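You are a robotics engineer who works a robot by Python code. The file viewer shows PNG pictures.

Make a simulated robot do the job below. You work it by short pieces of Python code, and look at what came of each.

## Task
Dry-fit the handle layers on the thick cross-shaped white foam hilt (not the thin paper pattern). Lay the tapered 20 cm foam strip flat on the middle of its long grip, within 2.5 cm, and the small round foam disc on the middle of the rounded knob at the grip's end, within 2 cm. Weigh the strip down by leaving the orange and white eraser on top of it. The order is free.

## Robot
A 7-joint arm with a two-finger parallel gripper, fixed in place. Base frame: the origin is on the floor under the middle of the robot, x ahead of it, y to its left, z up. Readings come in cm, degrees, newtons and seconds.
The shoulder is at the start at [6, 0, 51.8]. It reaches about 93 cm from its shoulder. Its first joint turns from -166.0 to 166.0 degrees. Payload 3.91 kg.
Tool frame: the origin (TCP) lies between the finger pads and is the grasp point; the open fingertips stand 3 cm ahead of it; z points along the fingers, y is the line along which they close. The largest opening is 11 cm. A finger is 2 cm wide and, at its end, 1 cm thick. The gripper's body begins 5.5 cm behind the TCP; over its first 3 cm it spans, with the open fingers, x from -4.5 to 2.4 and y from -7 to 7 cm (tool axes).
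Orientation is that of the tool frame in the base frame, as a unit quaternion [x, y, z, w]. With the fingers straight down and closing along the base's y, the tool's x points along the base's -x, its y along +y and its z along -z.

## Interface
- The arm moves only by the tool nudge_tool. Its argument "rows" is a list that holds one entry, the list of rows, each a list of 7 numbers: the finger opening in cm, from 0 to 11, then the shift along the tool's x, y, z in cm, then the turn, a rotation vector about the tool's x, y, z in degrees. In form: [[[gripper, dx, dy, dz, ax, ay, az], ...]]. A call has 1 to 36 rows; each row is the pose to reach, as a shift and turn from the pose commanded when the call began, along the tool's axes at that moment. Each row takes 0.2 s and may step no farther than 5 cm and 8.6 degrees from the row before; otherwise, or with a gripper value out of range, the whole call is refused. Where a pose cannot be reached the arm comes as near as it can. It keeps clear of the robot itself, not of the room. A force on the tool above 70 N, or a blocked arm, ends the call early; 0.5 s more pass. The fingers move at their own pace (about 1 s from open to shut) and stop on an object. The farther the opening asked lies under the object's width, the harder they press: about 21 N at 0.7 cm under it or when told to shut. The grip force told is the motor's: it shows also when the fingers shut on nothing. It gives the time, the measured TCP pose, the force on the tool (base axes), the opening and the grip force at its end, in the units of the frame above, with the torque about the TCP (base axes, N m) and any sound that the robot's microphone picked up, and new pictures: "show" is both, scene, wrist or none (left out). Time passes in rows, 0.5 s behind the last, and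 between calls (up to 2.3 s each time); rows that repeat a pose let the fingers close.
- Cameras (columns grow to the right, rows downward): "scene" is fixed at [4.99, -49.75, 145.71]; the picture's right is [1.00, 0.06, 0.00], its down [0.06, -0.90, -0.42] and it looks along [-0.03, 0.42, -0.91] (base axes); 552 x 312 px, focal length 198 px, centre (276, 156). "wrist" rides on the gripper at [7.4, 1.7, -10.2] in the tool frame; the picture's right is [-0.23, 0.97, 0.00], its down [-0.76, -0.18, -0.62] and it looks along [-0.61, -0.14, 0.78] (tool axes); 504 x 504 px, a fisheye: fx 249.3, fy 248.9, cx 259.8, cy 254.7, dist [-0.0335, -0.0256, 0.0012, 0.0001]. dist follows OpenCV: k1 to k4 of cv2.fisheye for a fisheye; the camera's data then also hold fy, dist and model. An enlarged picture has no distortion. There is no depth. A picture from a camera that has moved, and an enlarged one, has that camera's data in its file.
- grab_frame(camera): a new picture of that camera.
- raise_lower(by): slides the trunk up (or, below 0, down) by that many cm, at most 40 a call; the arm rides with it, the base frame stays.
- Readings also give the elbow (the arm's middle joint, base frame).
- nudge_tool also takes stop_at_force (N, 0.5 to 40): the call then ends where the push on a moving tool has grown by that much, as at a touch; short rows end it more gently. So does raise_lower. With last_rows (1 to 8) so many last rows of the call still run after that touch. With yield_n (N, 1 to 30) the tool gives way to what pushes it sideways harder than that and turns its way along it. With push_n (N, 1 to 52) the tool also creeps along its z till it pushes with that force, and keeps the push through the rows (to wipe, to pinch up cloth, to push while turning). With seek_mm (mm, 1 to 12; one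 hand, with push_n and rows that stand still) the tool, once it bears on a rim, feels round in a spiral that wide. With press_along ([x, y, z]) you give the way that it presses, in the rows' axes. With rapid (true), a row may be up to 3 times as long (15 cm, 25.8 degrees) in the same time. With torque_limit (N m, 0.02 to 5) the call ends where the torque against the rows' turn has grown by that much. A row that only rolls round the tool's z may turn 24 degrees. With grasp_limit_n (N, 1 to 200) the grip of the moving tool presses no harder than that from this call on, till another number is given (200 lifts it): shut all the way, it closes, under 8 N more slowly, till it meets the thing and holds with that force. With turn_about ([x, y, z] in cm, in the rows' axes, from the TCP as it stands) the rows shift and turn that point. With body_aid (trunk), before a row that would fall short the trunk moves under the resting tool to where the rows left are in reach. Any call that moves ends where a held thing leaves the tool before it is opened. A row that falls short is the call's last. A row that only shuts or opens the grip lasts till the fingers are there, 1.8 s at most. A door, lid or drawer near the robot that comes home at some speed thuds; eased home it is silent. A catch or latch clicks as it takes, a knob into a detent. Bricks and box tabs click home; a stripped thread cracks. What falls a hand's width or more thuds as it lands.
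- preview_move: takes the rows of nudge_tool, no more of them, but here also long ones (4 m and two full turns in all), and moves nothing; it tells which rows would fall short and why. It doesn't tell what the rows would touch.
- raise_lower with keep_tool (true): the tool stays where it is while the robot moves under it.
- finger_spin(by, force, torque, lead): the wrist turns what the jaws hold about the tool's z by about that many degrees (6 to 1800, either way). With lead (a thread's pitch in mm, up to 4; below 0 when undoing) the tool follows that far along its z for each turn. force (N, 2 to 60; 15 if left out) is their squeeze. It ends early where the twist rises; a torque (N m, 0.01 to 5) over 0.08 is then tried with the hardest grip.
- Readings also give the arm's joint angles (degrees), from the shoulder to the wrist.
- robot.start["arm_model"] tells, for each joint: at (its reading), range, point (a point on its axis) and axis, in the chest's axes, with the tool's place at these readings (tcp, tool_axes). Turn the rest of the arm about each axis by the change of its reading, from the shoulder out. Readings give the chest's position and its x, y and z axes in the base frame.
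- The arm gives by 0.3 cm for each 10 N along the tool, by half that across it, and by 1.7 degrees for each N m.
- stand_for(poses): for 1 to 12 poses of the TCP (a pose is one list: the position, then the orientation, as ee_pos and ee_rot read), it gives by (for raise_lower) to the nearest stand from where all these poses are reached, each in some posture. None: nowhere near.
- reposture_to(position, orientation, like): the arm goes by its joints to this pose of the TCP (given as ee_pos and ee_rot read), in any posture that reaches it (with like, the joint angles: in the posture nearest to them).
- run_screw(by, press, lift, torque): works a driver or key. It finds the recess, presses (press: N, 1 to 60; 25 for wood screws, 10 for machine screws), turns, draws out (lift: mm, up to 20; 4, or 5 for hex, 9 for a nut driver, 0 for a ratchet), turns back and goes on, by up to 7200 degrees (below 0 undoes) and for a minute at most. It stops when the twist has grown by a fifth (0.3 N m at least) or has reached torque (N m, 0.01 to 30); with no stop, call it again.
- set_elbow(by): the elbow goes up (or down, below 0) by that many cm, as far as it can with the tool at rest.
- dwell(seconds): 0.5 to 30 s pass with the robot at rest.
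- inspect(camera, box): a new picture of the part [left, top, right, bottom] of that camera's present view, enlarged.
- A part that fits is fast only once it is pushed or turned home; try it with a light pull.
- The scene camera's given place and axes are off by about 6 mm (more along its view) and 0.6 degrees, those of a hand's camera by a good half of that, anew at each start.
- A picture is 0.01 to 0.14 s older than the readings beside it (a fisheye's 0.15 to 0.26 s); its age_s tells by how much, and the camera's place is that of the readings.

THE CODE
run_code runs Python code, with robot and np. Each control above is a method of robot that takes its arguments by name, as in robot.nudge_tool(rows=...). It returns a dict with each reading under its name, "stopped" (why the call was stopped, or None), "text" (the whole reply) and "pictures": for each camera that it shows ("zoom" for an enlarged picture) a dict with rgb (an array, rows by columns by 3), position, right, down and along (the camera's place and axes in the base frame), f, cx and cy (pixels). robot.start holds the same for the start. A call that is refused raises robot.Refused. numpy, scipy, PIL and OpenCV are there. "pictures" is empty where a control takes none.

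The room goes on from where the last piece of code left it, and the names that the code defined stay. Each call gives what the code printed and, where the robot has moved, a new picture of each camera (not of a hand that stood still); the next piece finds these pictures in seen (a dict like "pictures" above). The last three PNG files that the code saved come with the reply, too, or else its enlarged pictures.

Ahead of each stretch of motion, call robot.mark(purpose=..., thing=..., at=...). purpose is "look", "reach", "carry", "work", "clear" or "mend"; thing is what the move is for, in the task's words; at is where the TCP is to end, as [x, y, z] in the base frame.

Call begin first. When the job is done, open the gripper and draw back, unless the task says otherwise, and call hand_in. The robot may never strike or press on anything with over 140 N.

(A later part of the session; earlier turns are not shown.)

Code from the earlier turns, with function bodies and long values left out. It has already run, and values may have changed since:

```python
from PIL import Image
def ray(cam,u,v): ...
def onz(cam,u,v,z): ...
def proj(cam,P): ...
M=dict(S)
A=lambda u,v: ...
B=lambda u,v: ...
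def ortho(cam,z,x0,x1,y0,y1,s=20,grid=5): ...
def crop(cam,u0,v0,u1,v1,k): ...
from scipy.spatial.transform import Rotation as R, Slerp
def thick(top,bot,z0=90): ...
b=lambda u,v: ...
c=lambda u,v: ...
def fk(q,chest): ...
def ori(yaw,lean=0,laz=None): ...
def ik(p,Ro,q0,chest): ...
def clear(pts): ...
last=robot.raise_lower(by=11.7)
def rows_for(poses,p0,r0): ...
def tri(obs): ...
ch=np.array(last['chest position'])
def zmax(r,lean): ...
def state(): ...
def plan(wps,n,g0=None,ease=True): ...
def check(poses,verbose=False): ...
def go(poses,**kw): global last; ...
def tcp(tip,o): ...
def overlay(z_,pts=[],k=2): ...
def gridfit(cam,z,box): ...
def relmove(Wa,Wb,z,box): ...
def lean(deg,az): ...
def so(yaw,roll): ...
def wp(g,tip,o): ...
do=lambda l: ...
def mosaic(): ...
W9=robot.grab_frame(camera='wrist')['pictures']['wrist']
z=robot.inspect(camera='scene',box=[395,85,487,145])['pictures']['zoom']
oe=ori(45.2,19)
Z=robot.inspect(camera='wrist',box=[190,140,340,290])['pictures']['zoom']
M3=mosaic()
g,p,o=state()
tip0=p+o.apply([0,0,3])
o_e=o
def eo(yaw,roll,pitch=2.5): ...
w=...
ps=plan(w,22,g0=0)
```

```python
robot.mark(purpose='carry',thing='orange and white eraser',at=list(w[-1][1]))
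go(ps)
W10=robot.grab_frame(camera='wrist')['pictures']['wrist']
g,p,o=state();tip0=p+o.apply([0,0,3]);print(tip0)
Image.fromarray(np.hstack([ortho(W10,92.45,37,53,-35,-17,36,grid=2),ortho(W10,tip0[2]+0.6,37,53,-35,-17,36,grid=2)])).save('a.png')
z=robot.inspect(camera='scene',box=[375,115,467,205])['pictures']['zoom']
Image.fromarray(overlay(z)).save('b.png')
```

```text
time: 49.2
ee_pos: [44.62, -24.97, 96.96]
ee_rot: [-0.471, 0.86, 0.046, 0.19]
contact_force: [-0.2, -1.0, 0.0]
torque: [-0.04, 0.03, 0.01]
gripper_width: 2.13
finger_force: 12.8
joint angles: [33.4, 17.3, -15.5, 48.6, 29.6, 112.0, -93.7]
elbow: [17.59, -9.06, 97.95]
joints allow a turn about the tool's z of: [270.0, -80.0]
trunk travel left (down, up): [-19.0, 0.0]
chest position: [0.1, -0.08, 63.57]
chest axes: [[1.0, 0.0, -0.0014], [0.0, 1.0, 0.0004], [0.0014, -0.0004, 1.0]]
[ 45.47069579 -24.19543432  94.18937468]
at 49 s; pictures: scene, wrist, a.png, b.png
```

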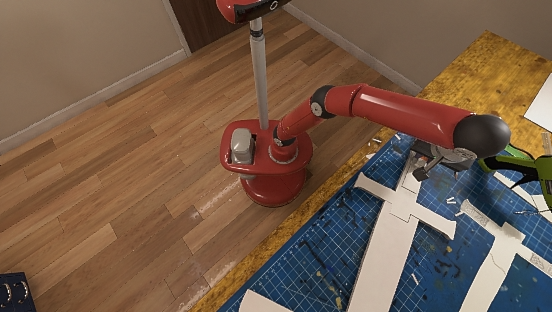

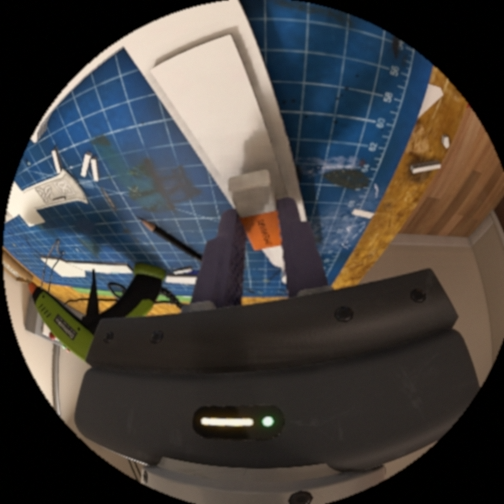

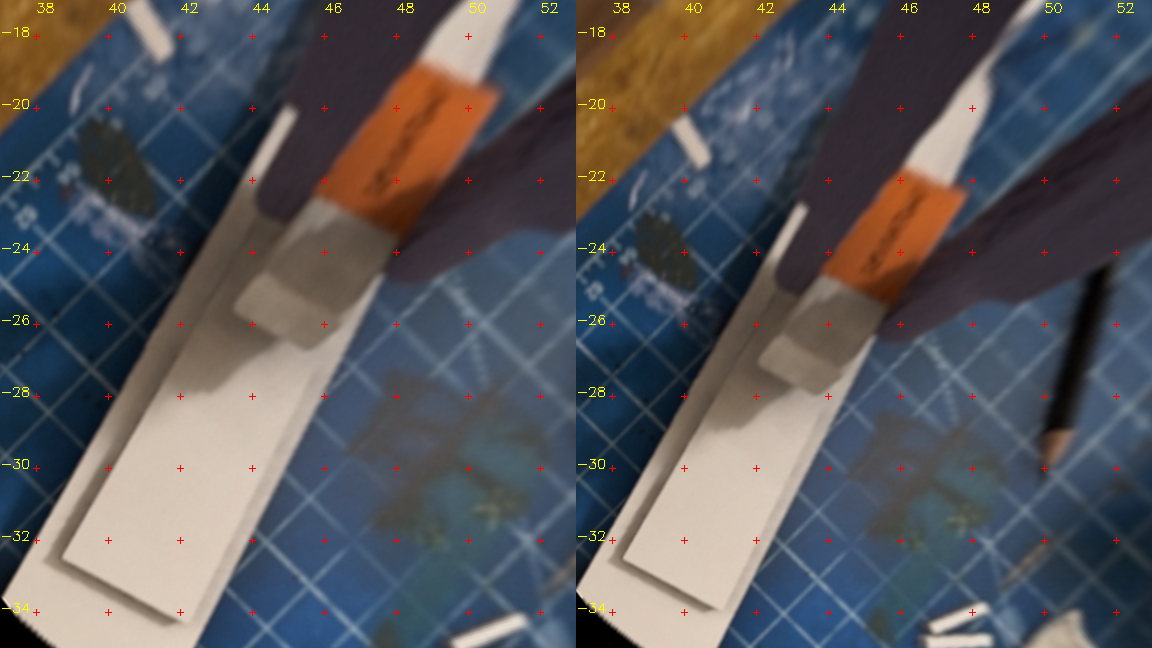

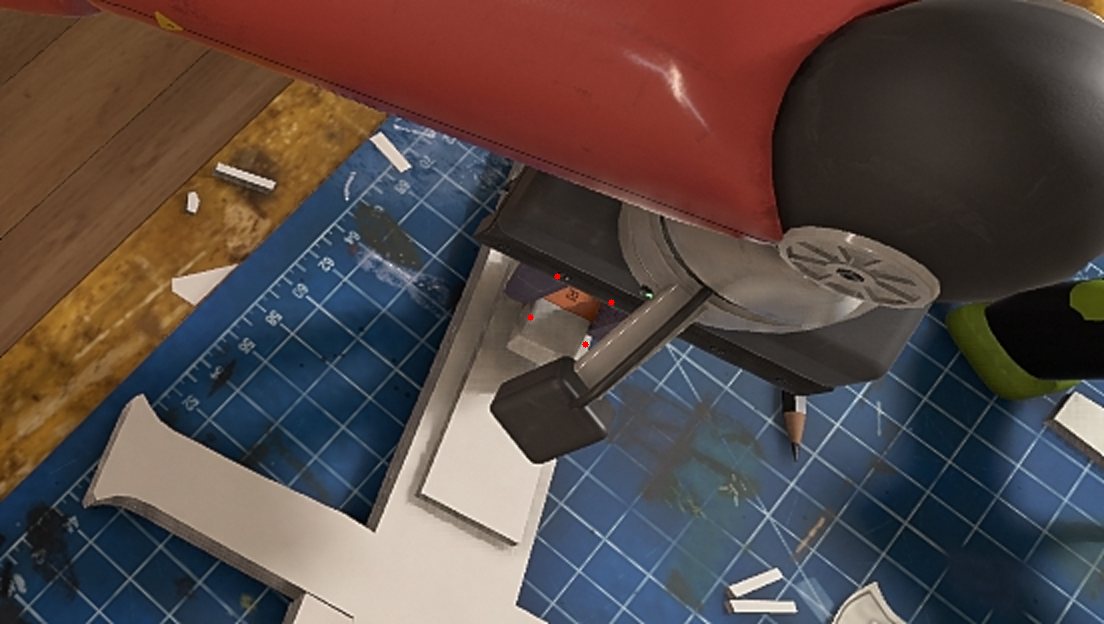

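```python
xy=[45.42,-24.25]
ps=plan([wp(0,xy+[93.4],eo(56,2.8))],4,g0=0)
ps+=[wp(0,xy+[z_],eo(56,max(1.6,2.8-(93.4-z_)*4))) for z_ in np.arange(93.32,92.45,-0.08)]
if check(ps):
    robot.mark(purpose='carry',thing='orange and white eraser',at=list(tcp(xy+[93.0],eo(56,1.6))))
    go(ps,stop_at_force=2.5)
g,p,o=state();print([ (p+o.apply([x,y,3])).round(2) for x in(-1,1) for y in (-g/2,g/2)])
z=robot.inspect(camera='scene',box=[375,135,467,195])['pictures']['zoom']
Z8=robot.inspect(camera='wrist',box=[170,110,330,270])['pictures']['zoom']
Image.fromarray(overlay(z)).save('b.png');Image.fromarray(overlay(Z8)).save('a.png')
```

```text
clear 13.9 q6 113.4 err 0.0 step 0.3 1.1 every row is in reach
time: 52.0
ee_pos: [44.63, -24.88, 95.83]
ee_rot: [-0.465, 0.865, 0.078, 0.173]
contact_force: [-0.8, -0.4, 0.2]
torque: [0.04, -0.02, -0.02]
gripper_width: 2.13
finger_force: 12.0
joint angles: [33.6, 19.3, -15.3, 47.6, 29.5, 114.9, -92.5]
elbow: [18.61, -9.58, 97.51]
joints allow a turn about the tool's z of: [260.0, -80.0]
trunk travel left (down, up): [-19.0, 0.0]
chest position: [0.1, -0.08, 63.57]
chest axes: [[1.0, 0.0, -0.0015], [0.0, 1.0, 0.0005], [0.0015, -0.0005, 1.0]]
stopped in row 12: the force on the tool changed by as much as was asked; the commanded pose now lies on the row's line, as far along as the tool got
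[array([ 46.7 , -23.81,  93.45]), array([ 44.93, -22.62,  93.39]), array([ 45.69, -25.36,  92.7 ]), array([ 43.92, -24.18,  92.65])]
at 52 s; pictures: scene, wrist, b.png, a.png
```

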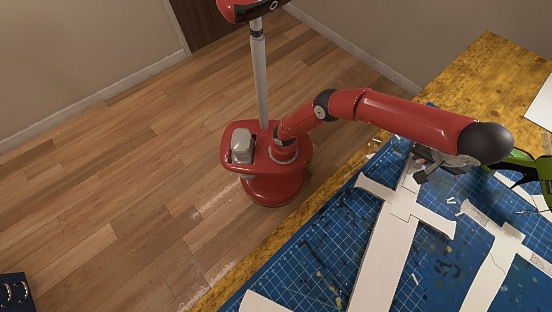

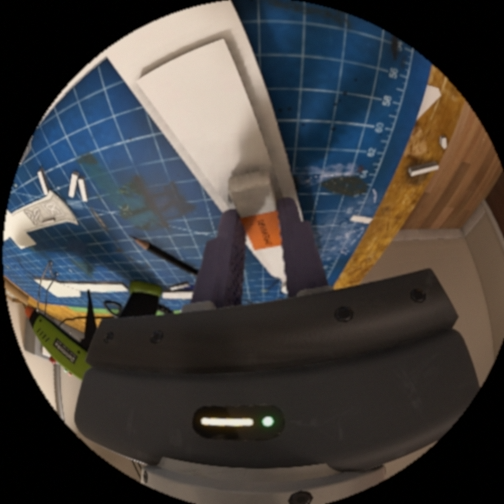

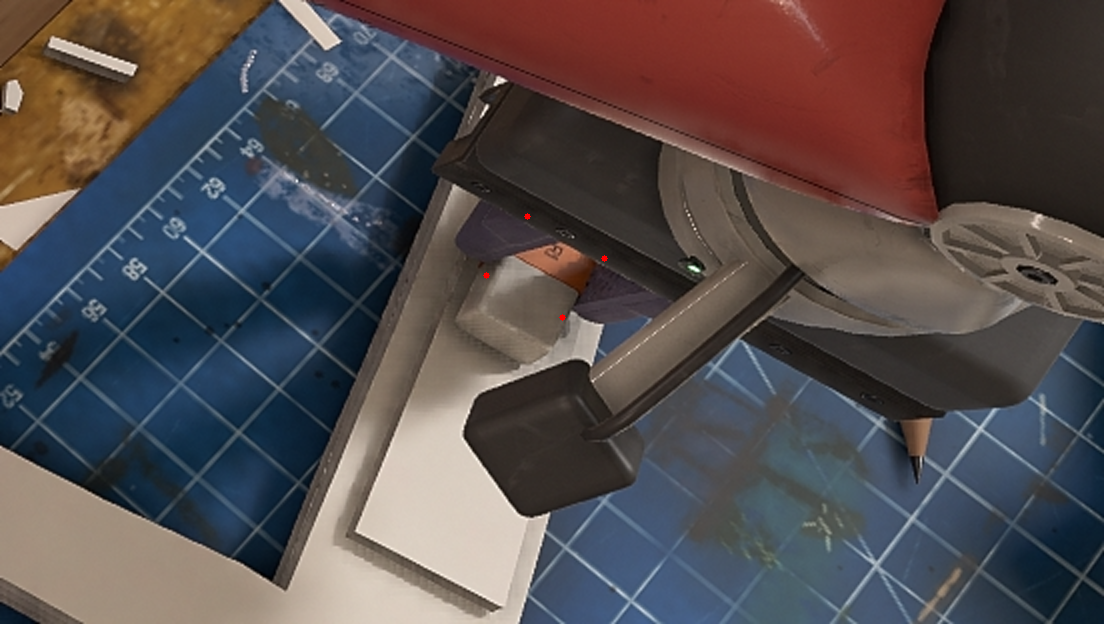

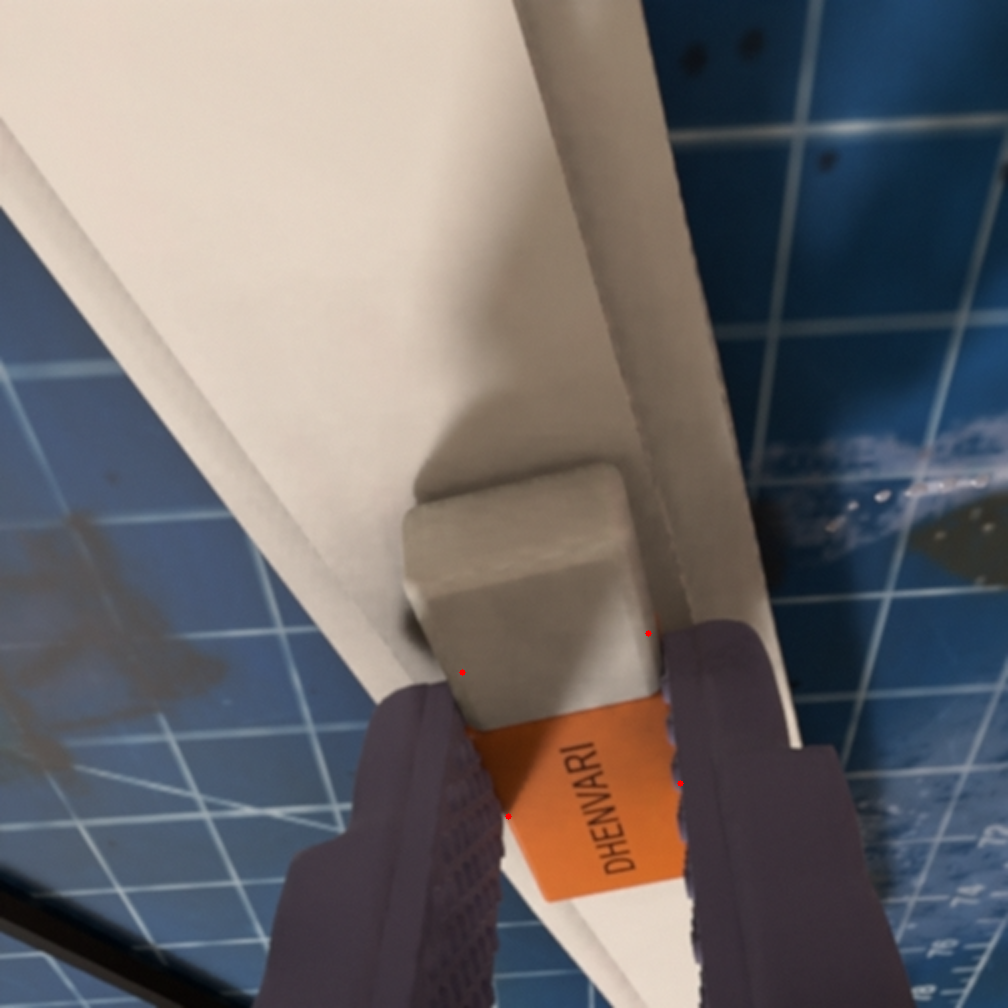

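```python
g,p,o=state();tip0=p+o.apply([0,0,3])
w=[wp(5,tip0+[0,0,2.0],lean(7,-34)*o),wp(5,[41.5,-19,97.2],lean(10,-34)*ori(50,20)),wp(5,[35,-4,98.5],lean(7,-34)*ori(40,17))]
robot.mark(purpose='clear',thing='orange and white eraser',at=list(w[-1][1]))
go([(5,p,o)])
ps=plan(w,17,g0=5)
if check(ps): go(ps)
M4=mosaic()
Image.fromarray(ortho(M4,91.95,34,60,-40,-6,30,grid=2)).save('b.png')
a_=ortho(M,90,5,85,-62,8,13,0);b_=ortho(M4,90,5,85,-62,8,13,0)
Image.fromarray(np.dstack([a_[...,0],b_[...,0],b_[...,0]])).save('a.png')
Image.fromarray(M4['rgb'][112*6:210*6,375*6:460*6]).resize((1020,1176),Image.BICUBIC).save('c.png')
```

```text
time: 53.8
ee_pos: [44.61, -24.88, 95.78]
ee_rot: [-0.465, 0.865, 0.078, 0.172]
contact_force: [-0.1, 0.3, -0.2]
mean force: [0.1, 0.0, 0.52]
torque: [0.01, 0.01, 0.01]
gripper_width: 5.02
finger_force: 0.1
joint angles: [33.6, 19.2, -15.3, 47.8, 29.4, 114.8, -92.5]
elbow: [18.61, -9.58, 97.51]
joints allow a turn about the tool's z of: [260.0, -80.0]
trunk travel left (down, up): [-19.0, 0.0]
chest position: [0.11, -0.08, 63.57]
chest axes: [[1.0, 0.0, -0.0015], [0.0, 1.0, 0.0005], [0.0015, -0.0005, 1.0]]
clear 14.3 q6 112.7 err 0.0 step 2.7 2.7 every row is in reach
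time: 58.4
ee_pos: [34.24, -4.36, 101.23]
ee_rot: [-0.343, 0.923, -0.001, 0.175]
contact_force: [-0.3, -0.1, 0.2]
torque: [0.0, 0.0, -0.02]
gripper_width: 5.02
finger_force: 0.0
joint angles: [18.9, -14.9, 0.7, 76.5, 12.8, 102.1, -54.6]
elbow: [0.39, 1.82, 100.61]
joints allow a turn about the tool's z of: [250.0, -130.0]
trunk travel left (down, up): [-19.0, 0.0]
chest position: [-0.03, 0.07, 63.43]
chest axes: [[1.0, 0.0, -0.0001], [0.0, 1.0, -0.0009], [0.0001, 0.0009, 1.0]]
at 58 s; pictures: scene, wrist, b.png, a.png, c.png
```

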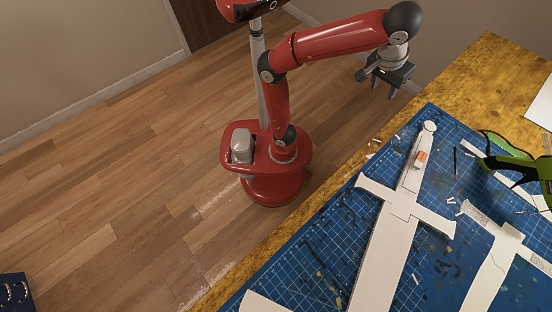

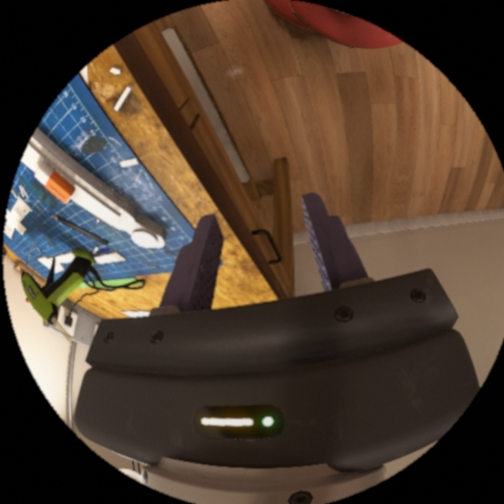

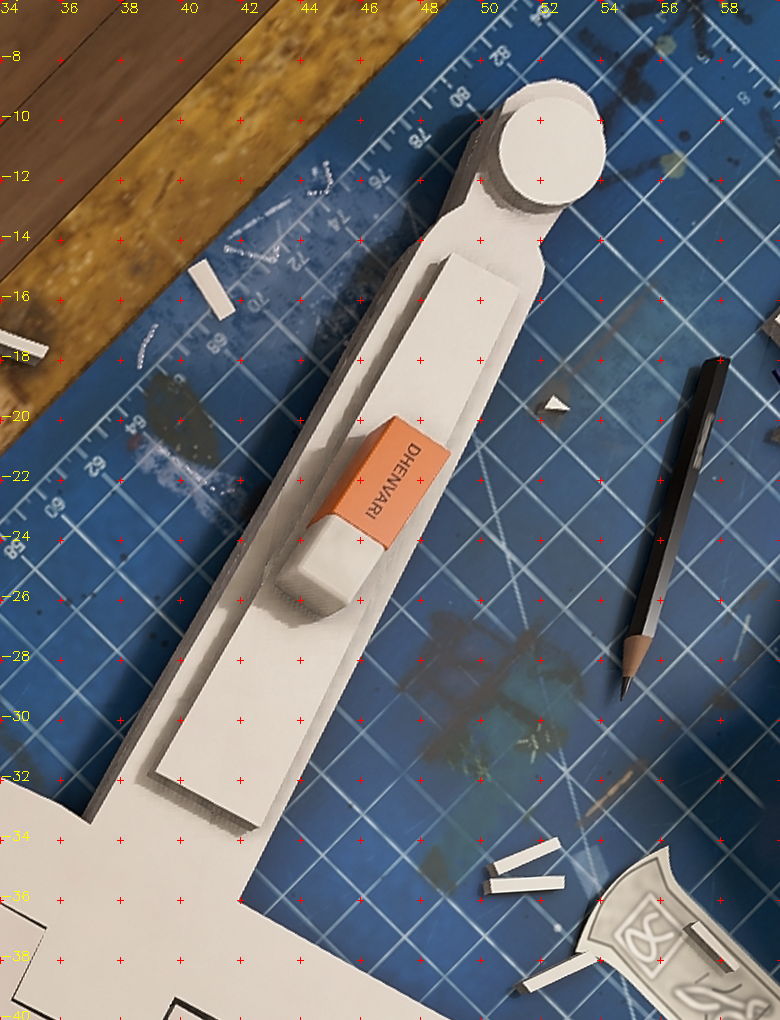

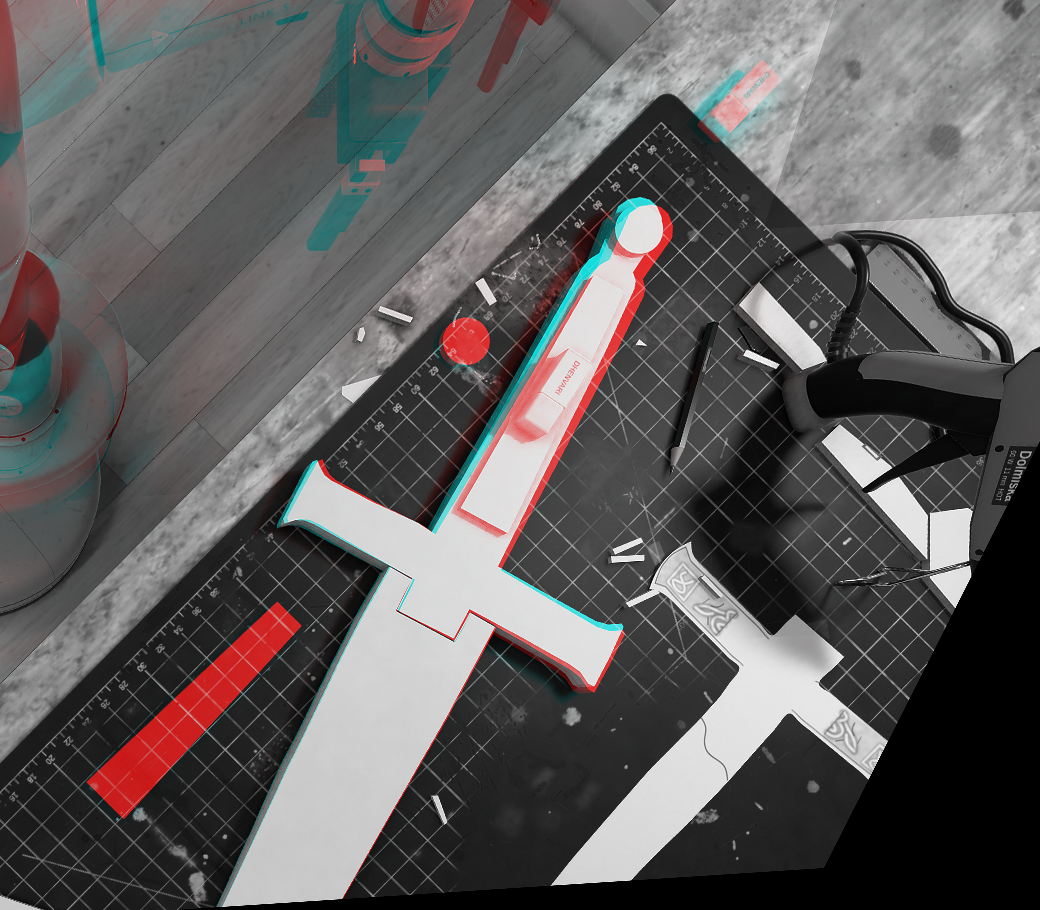

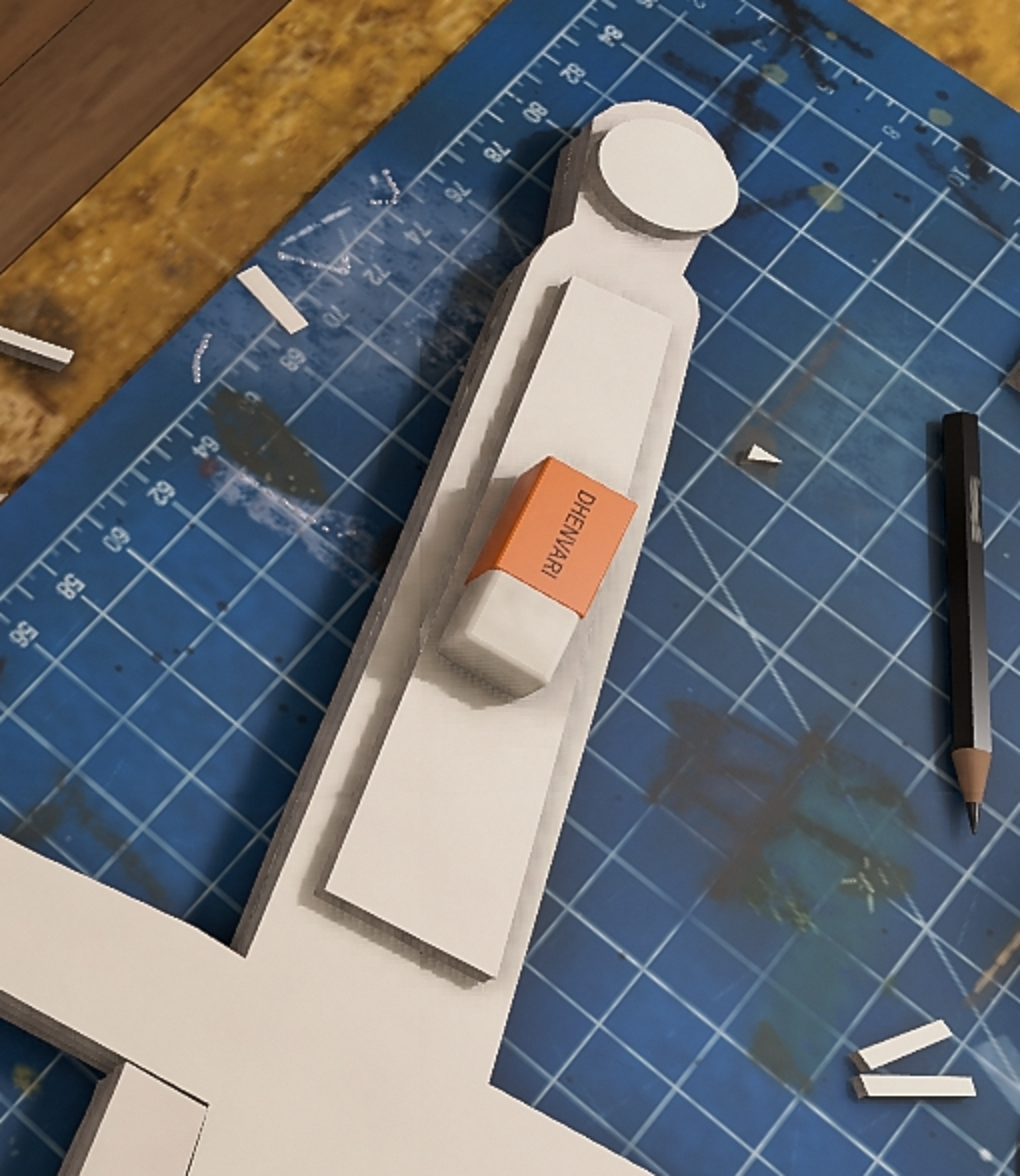

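Request:
hand_in()

```text
Handed in.
```

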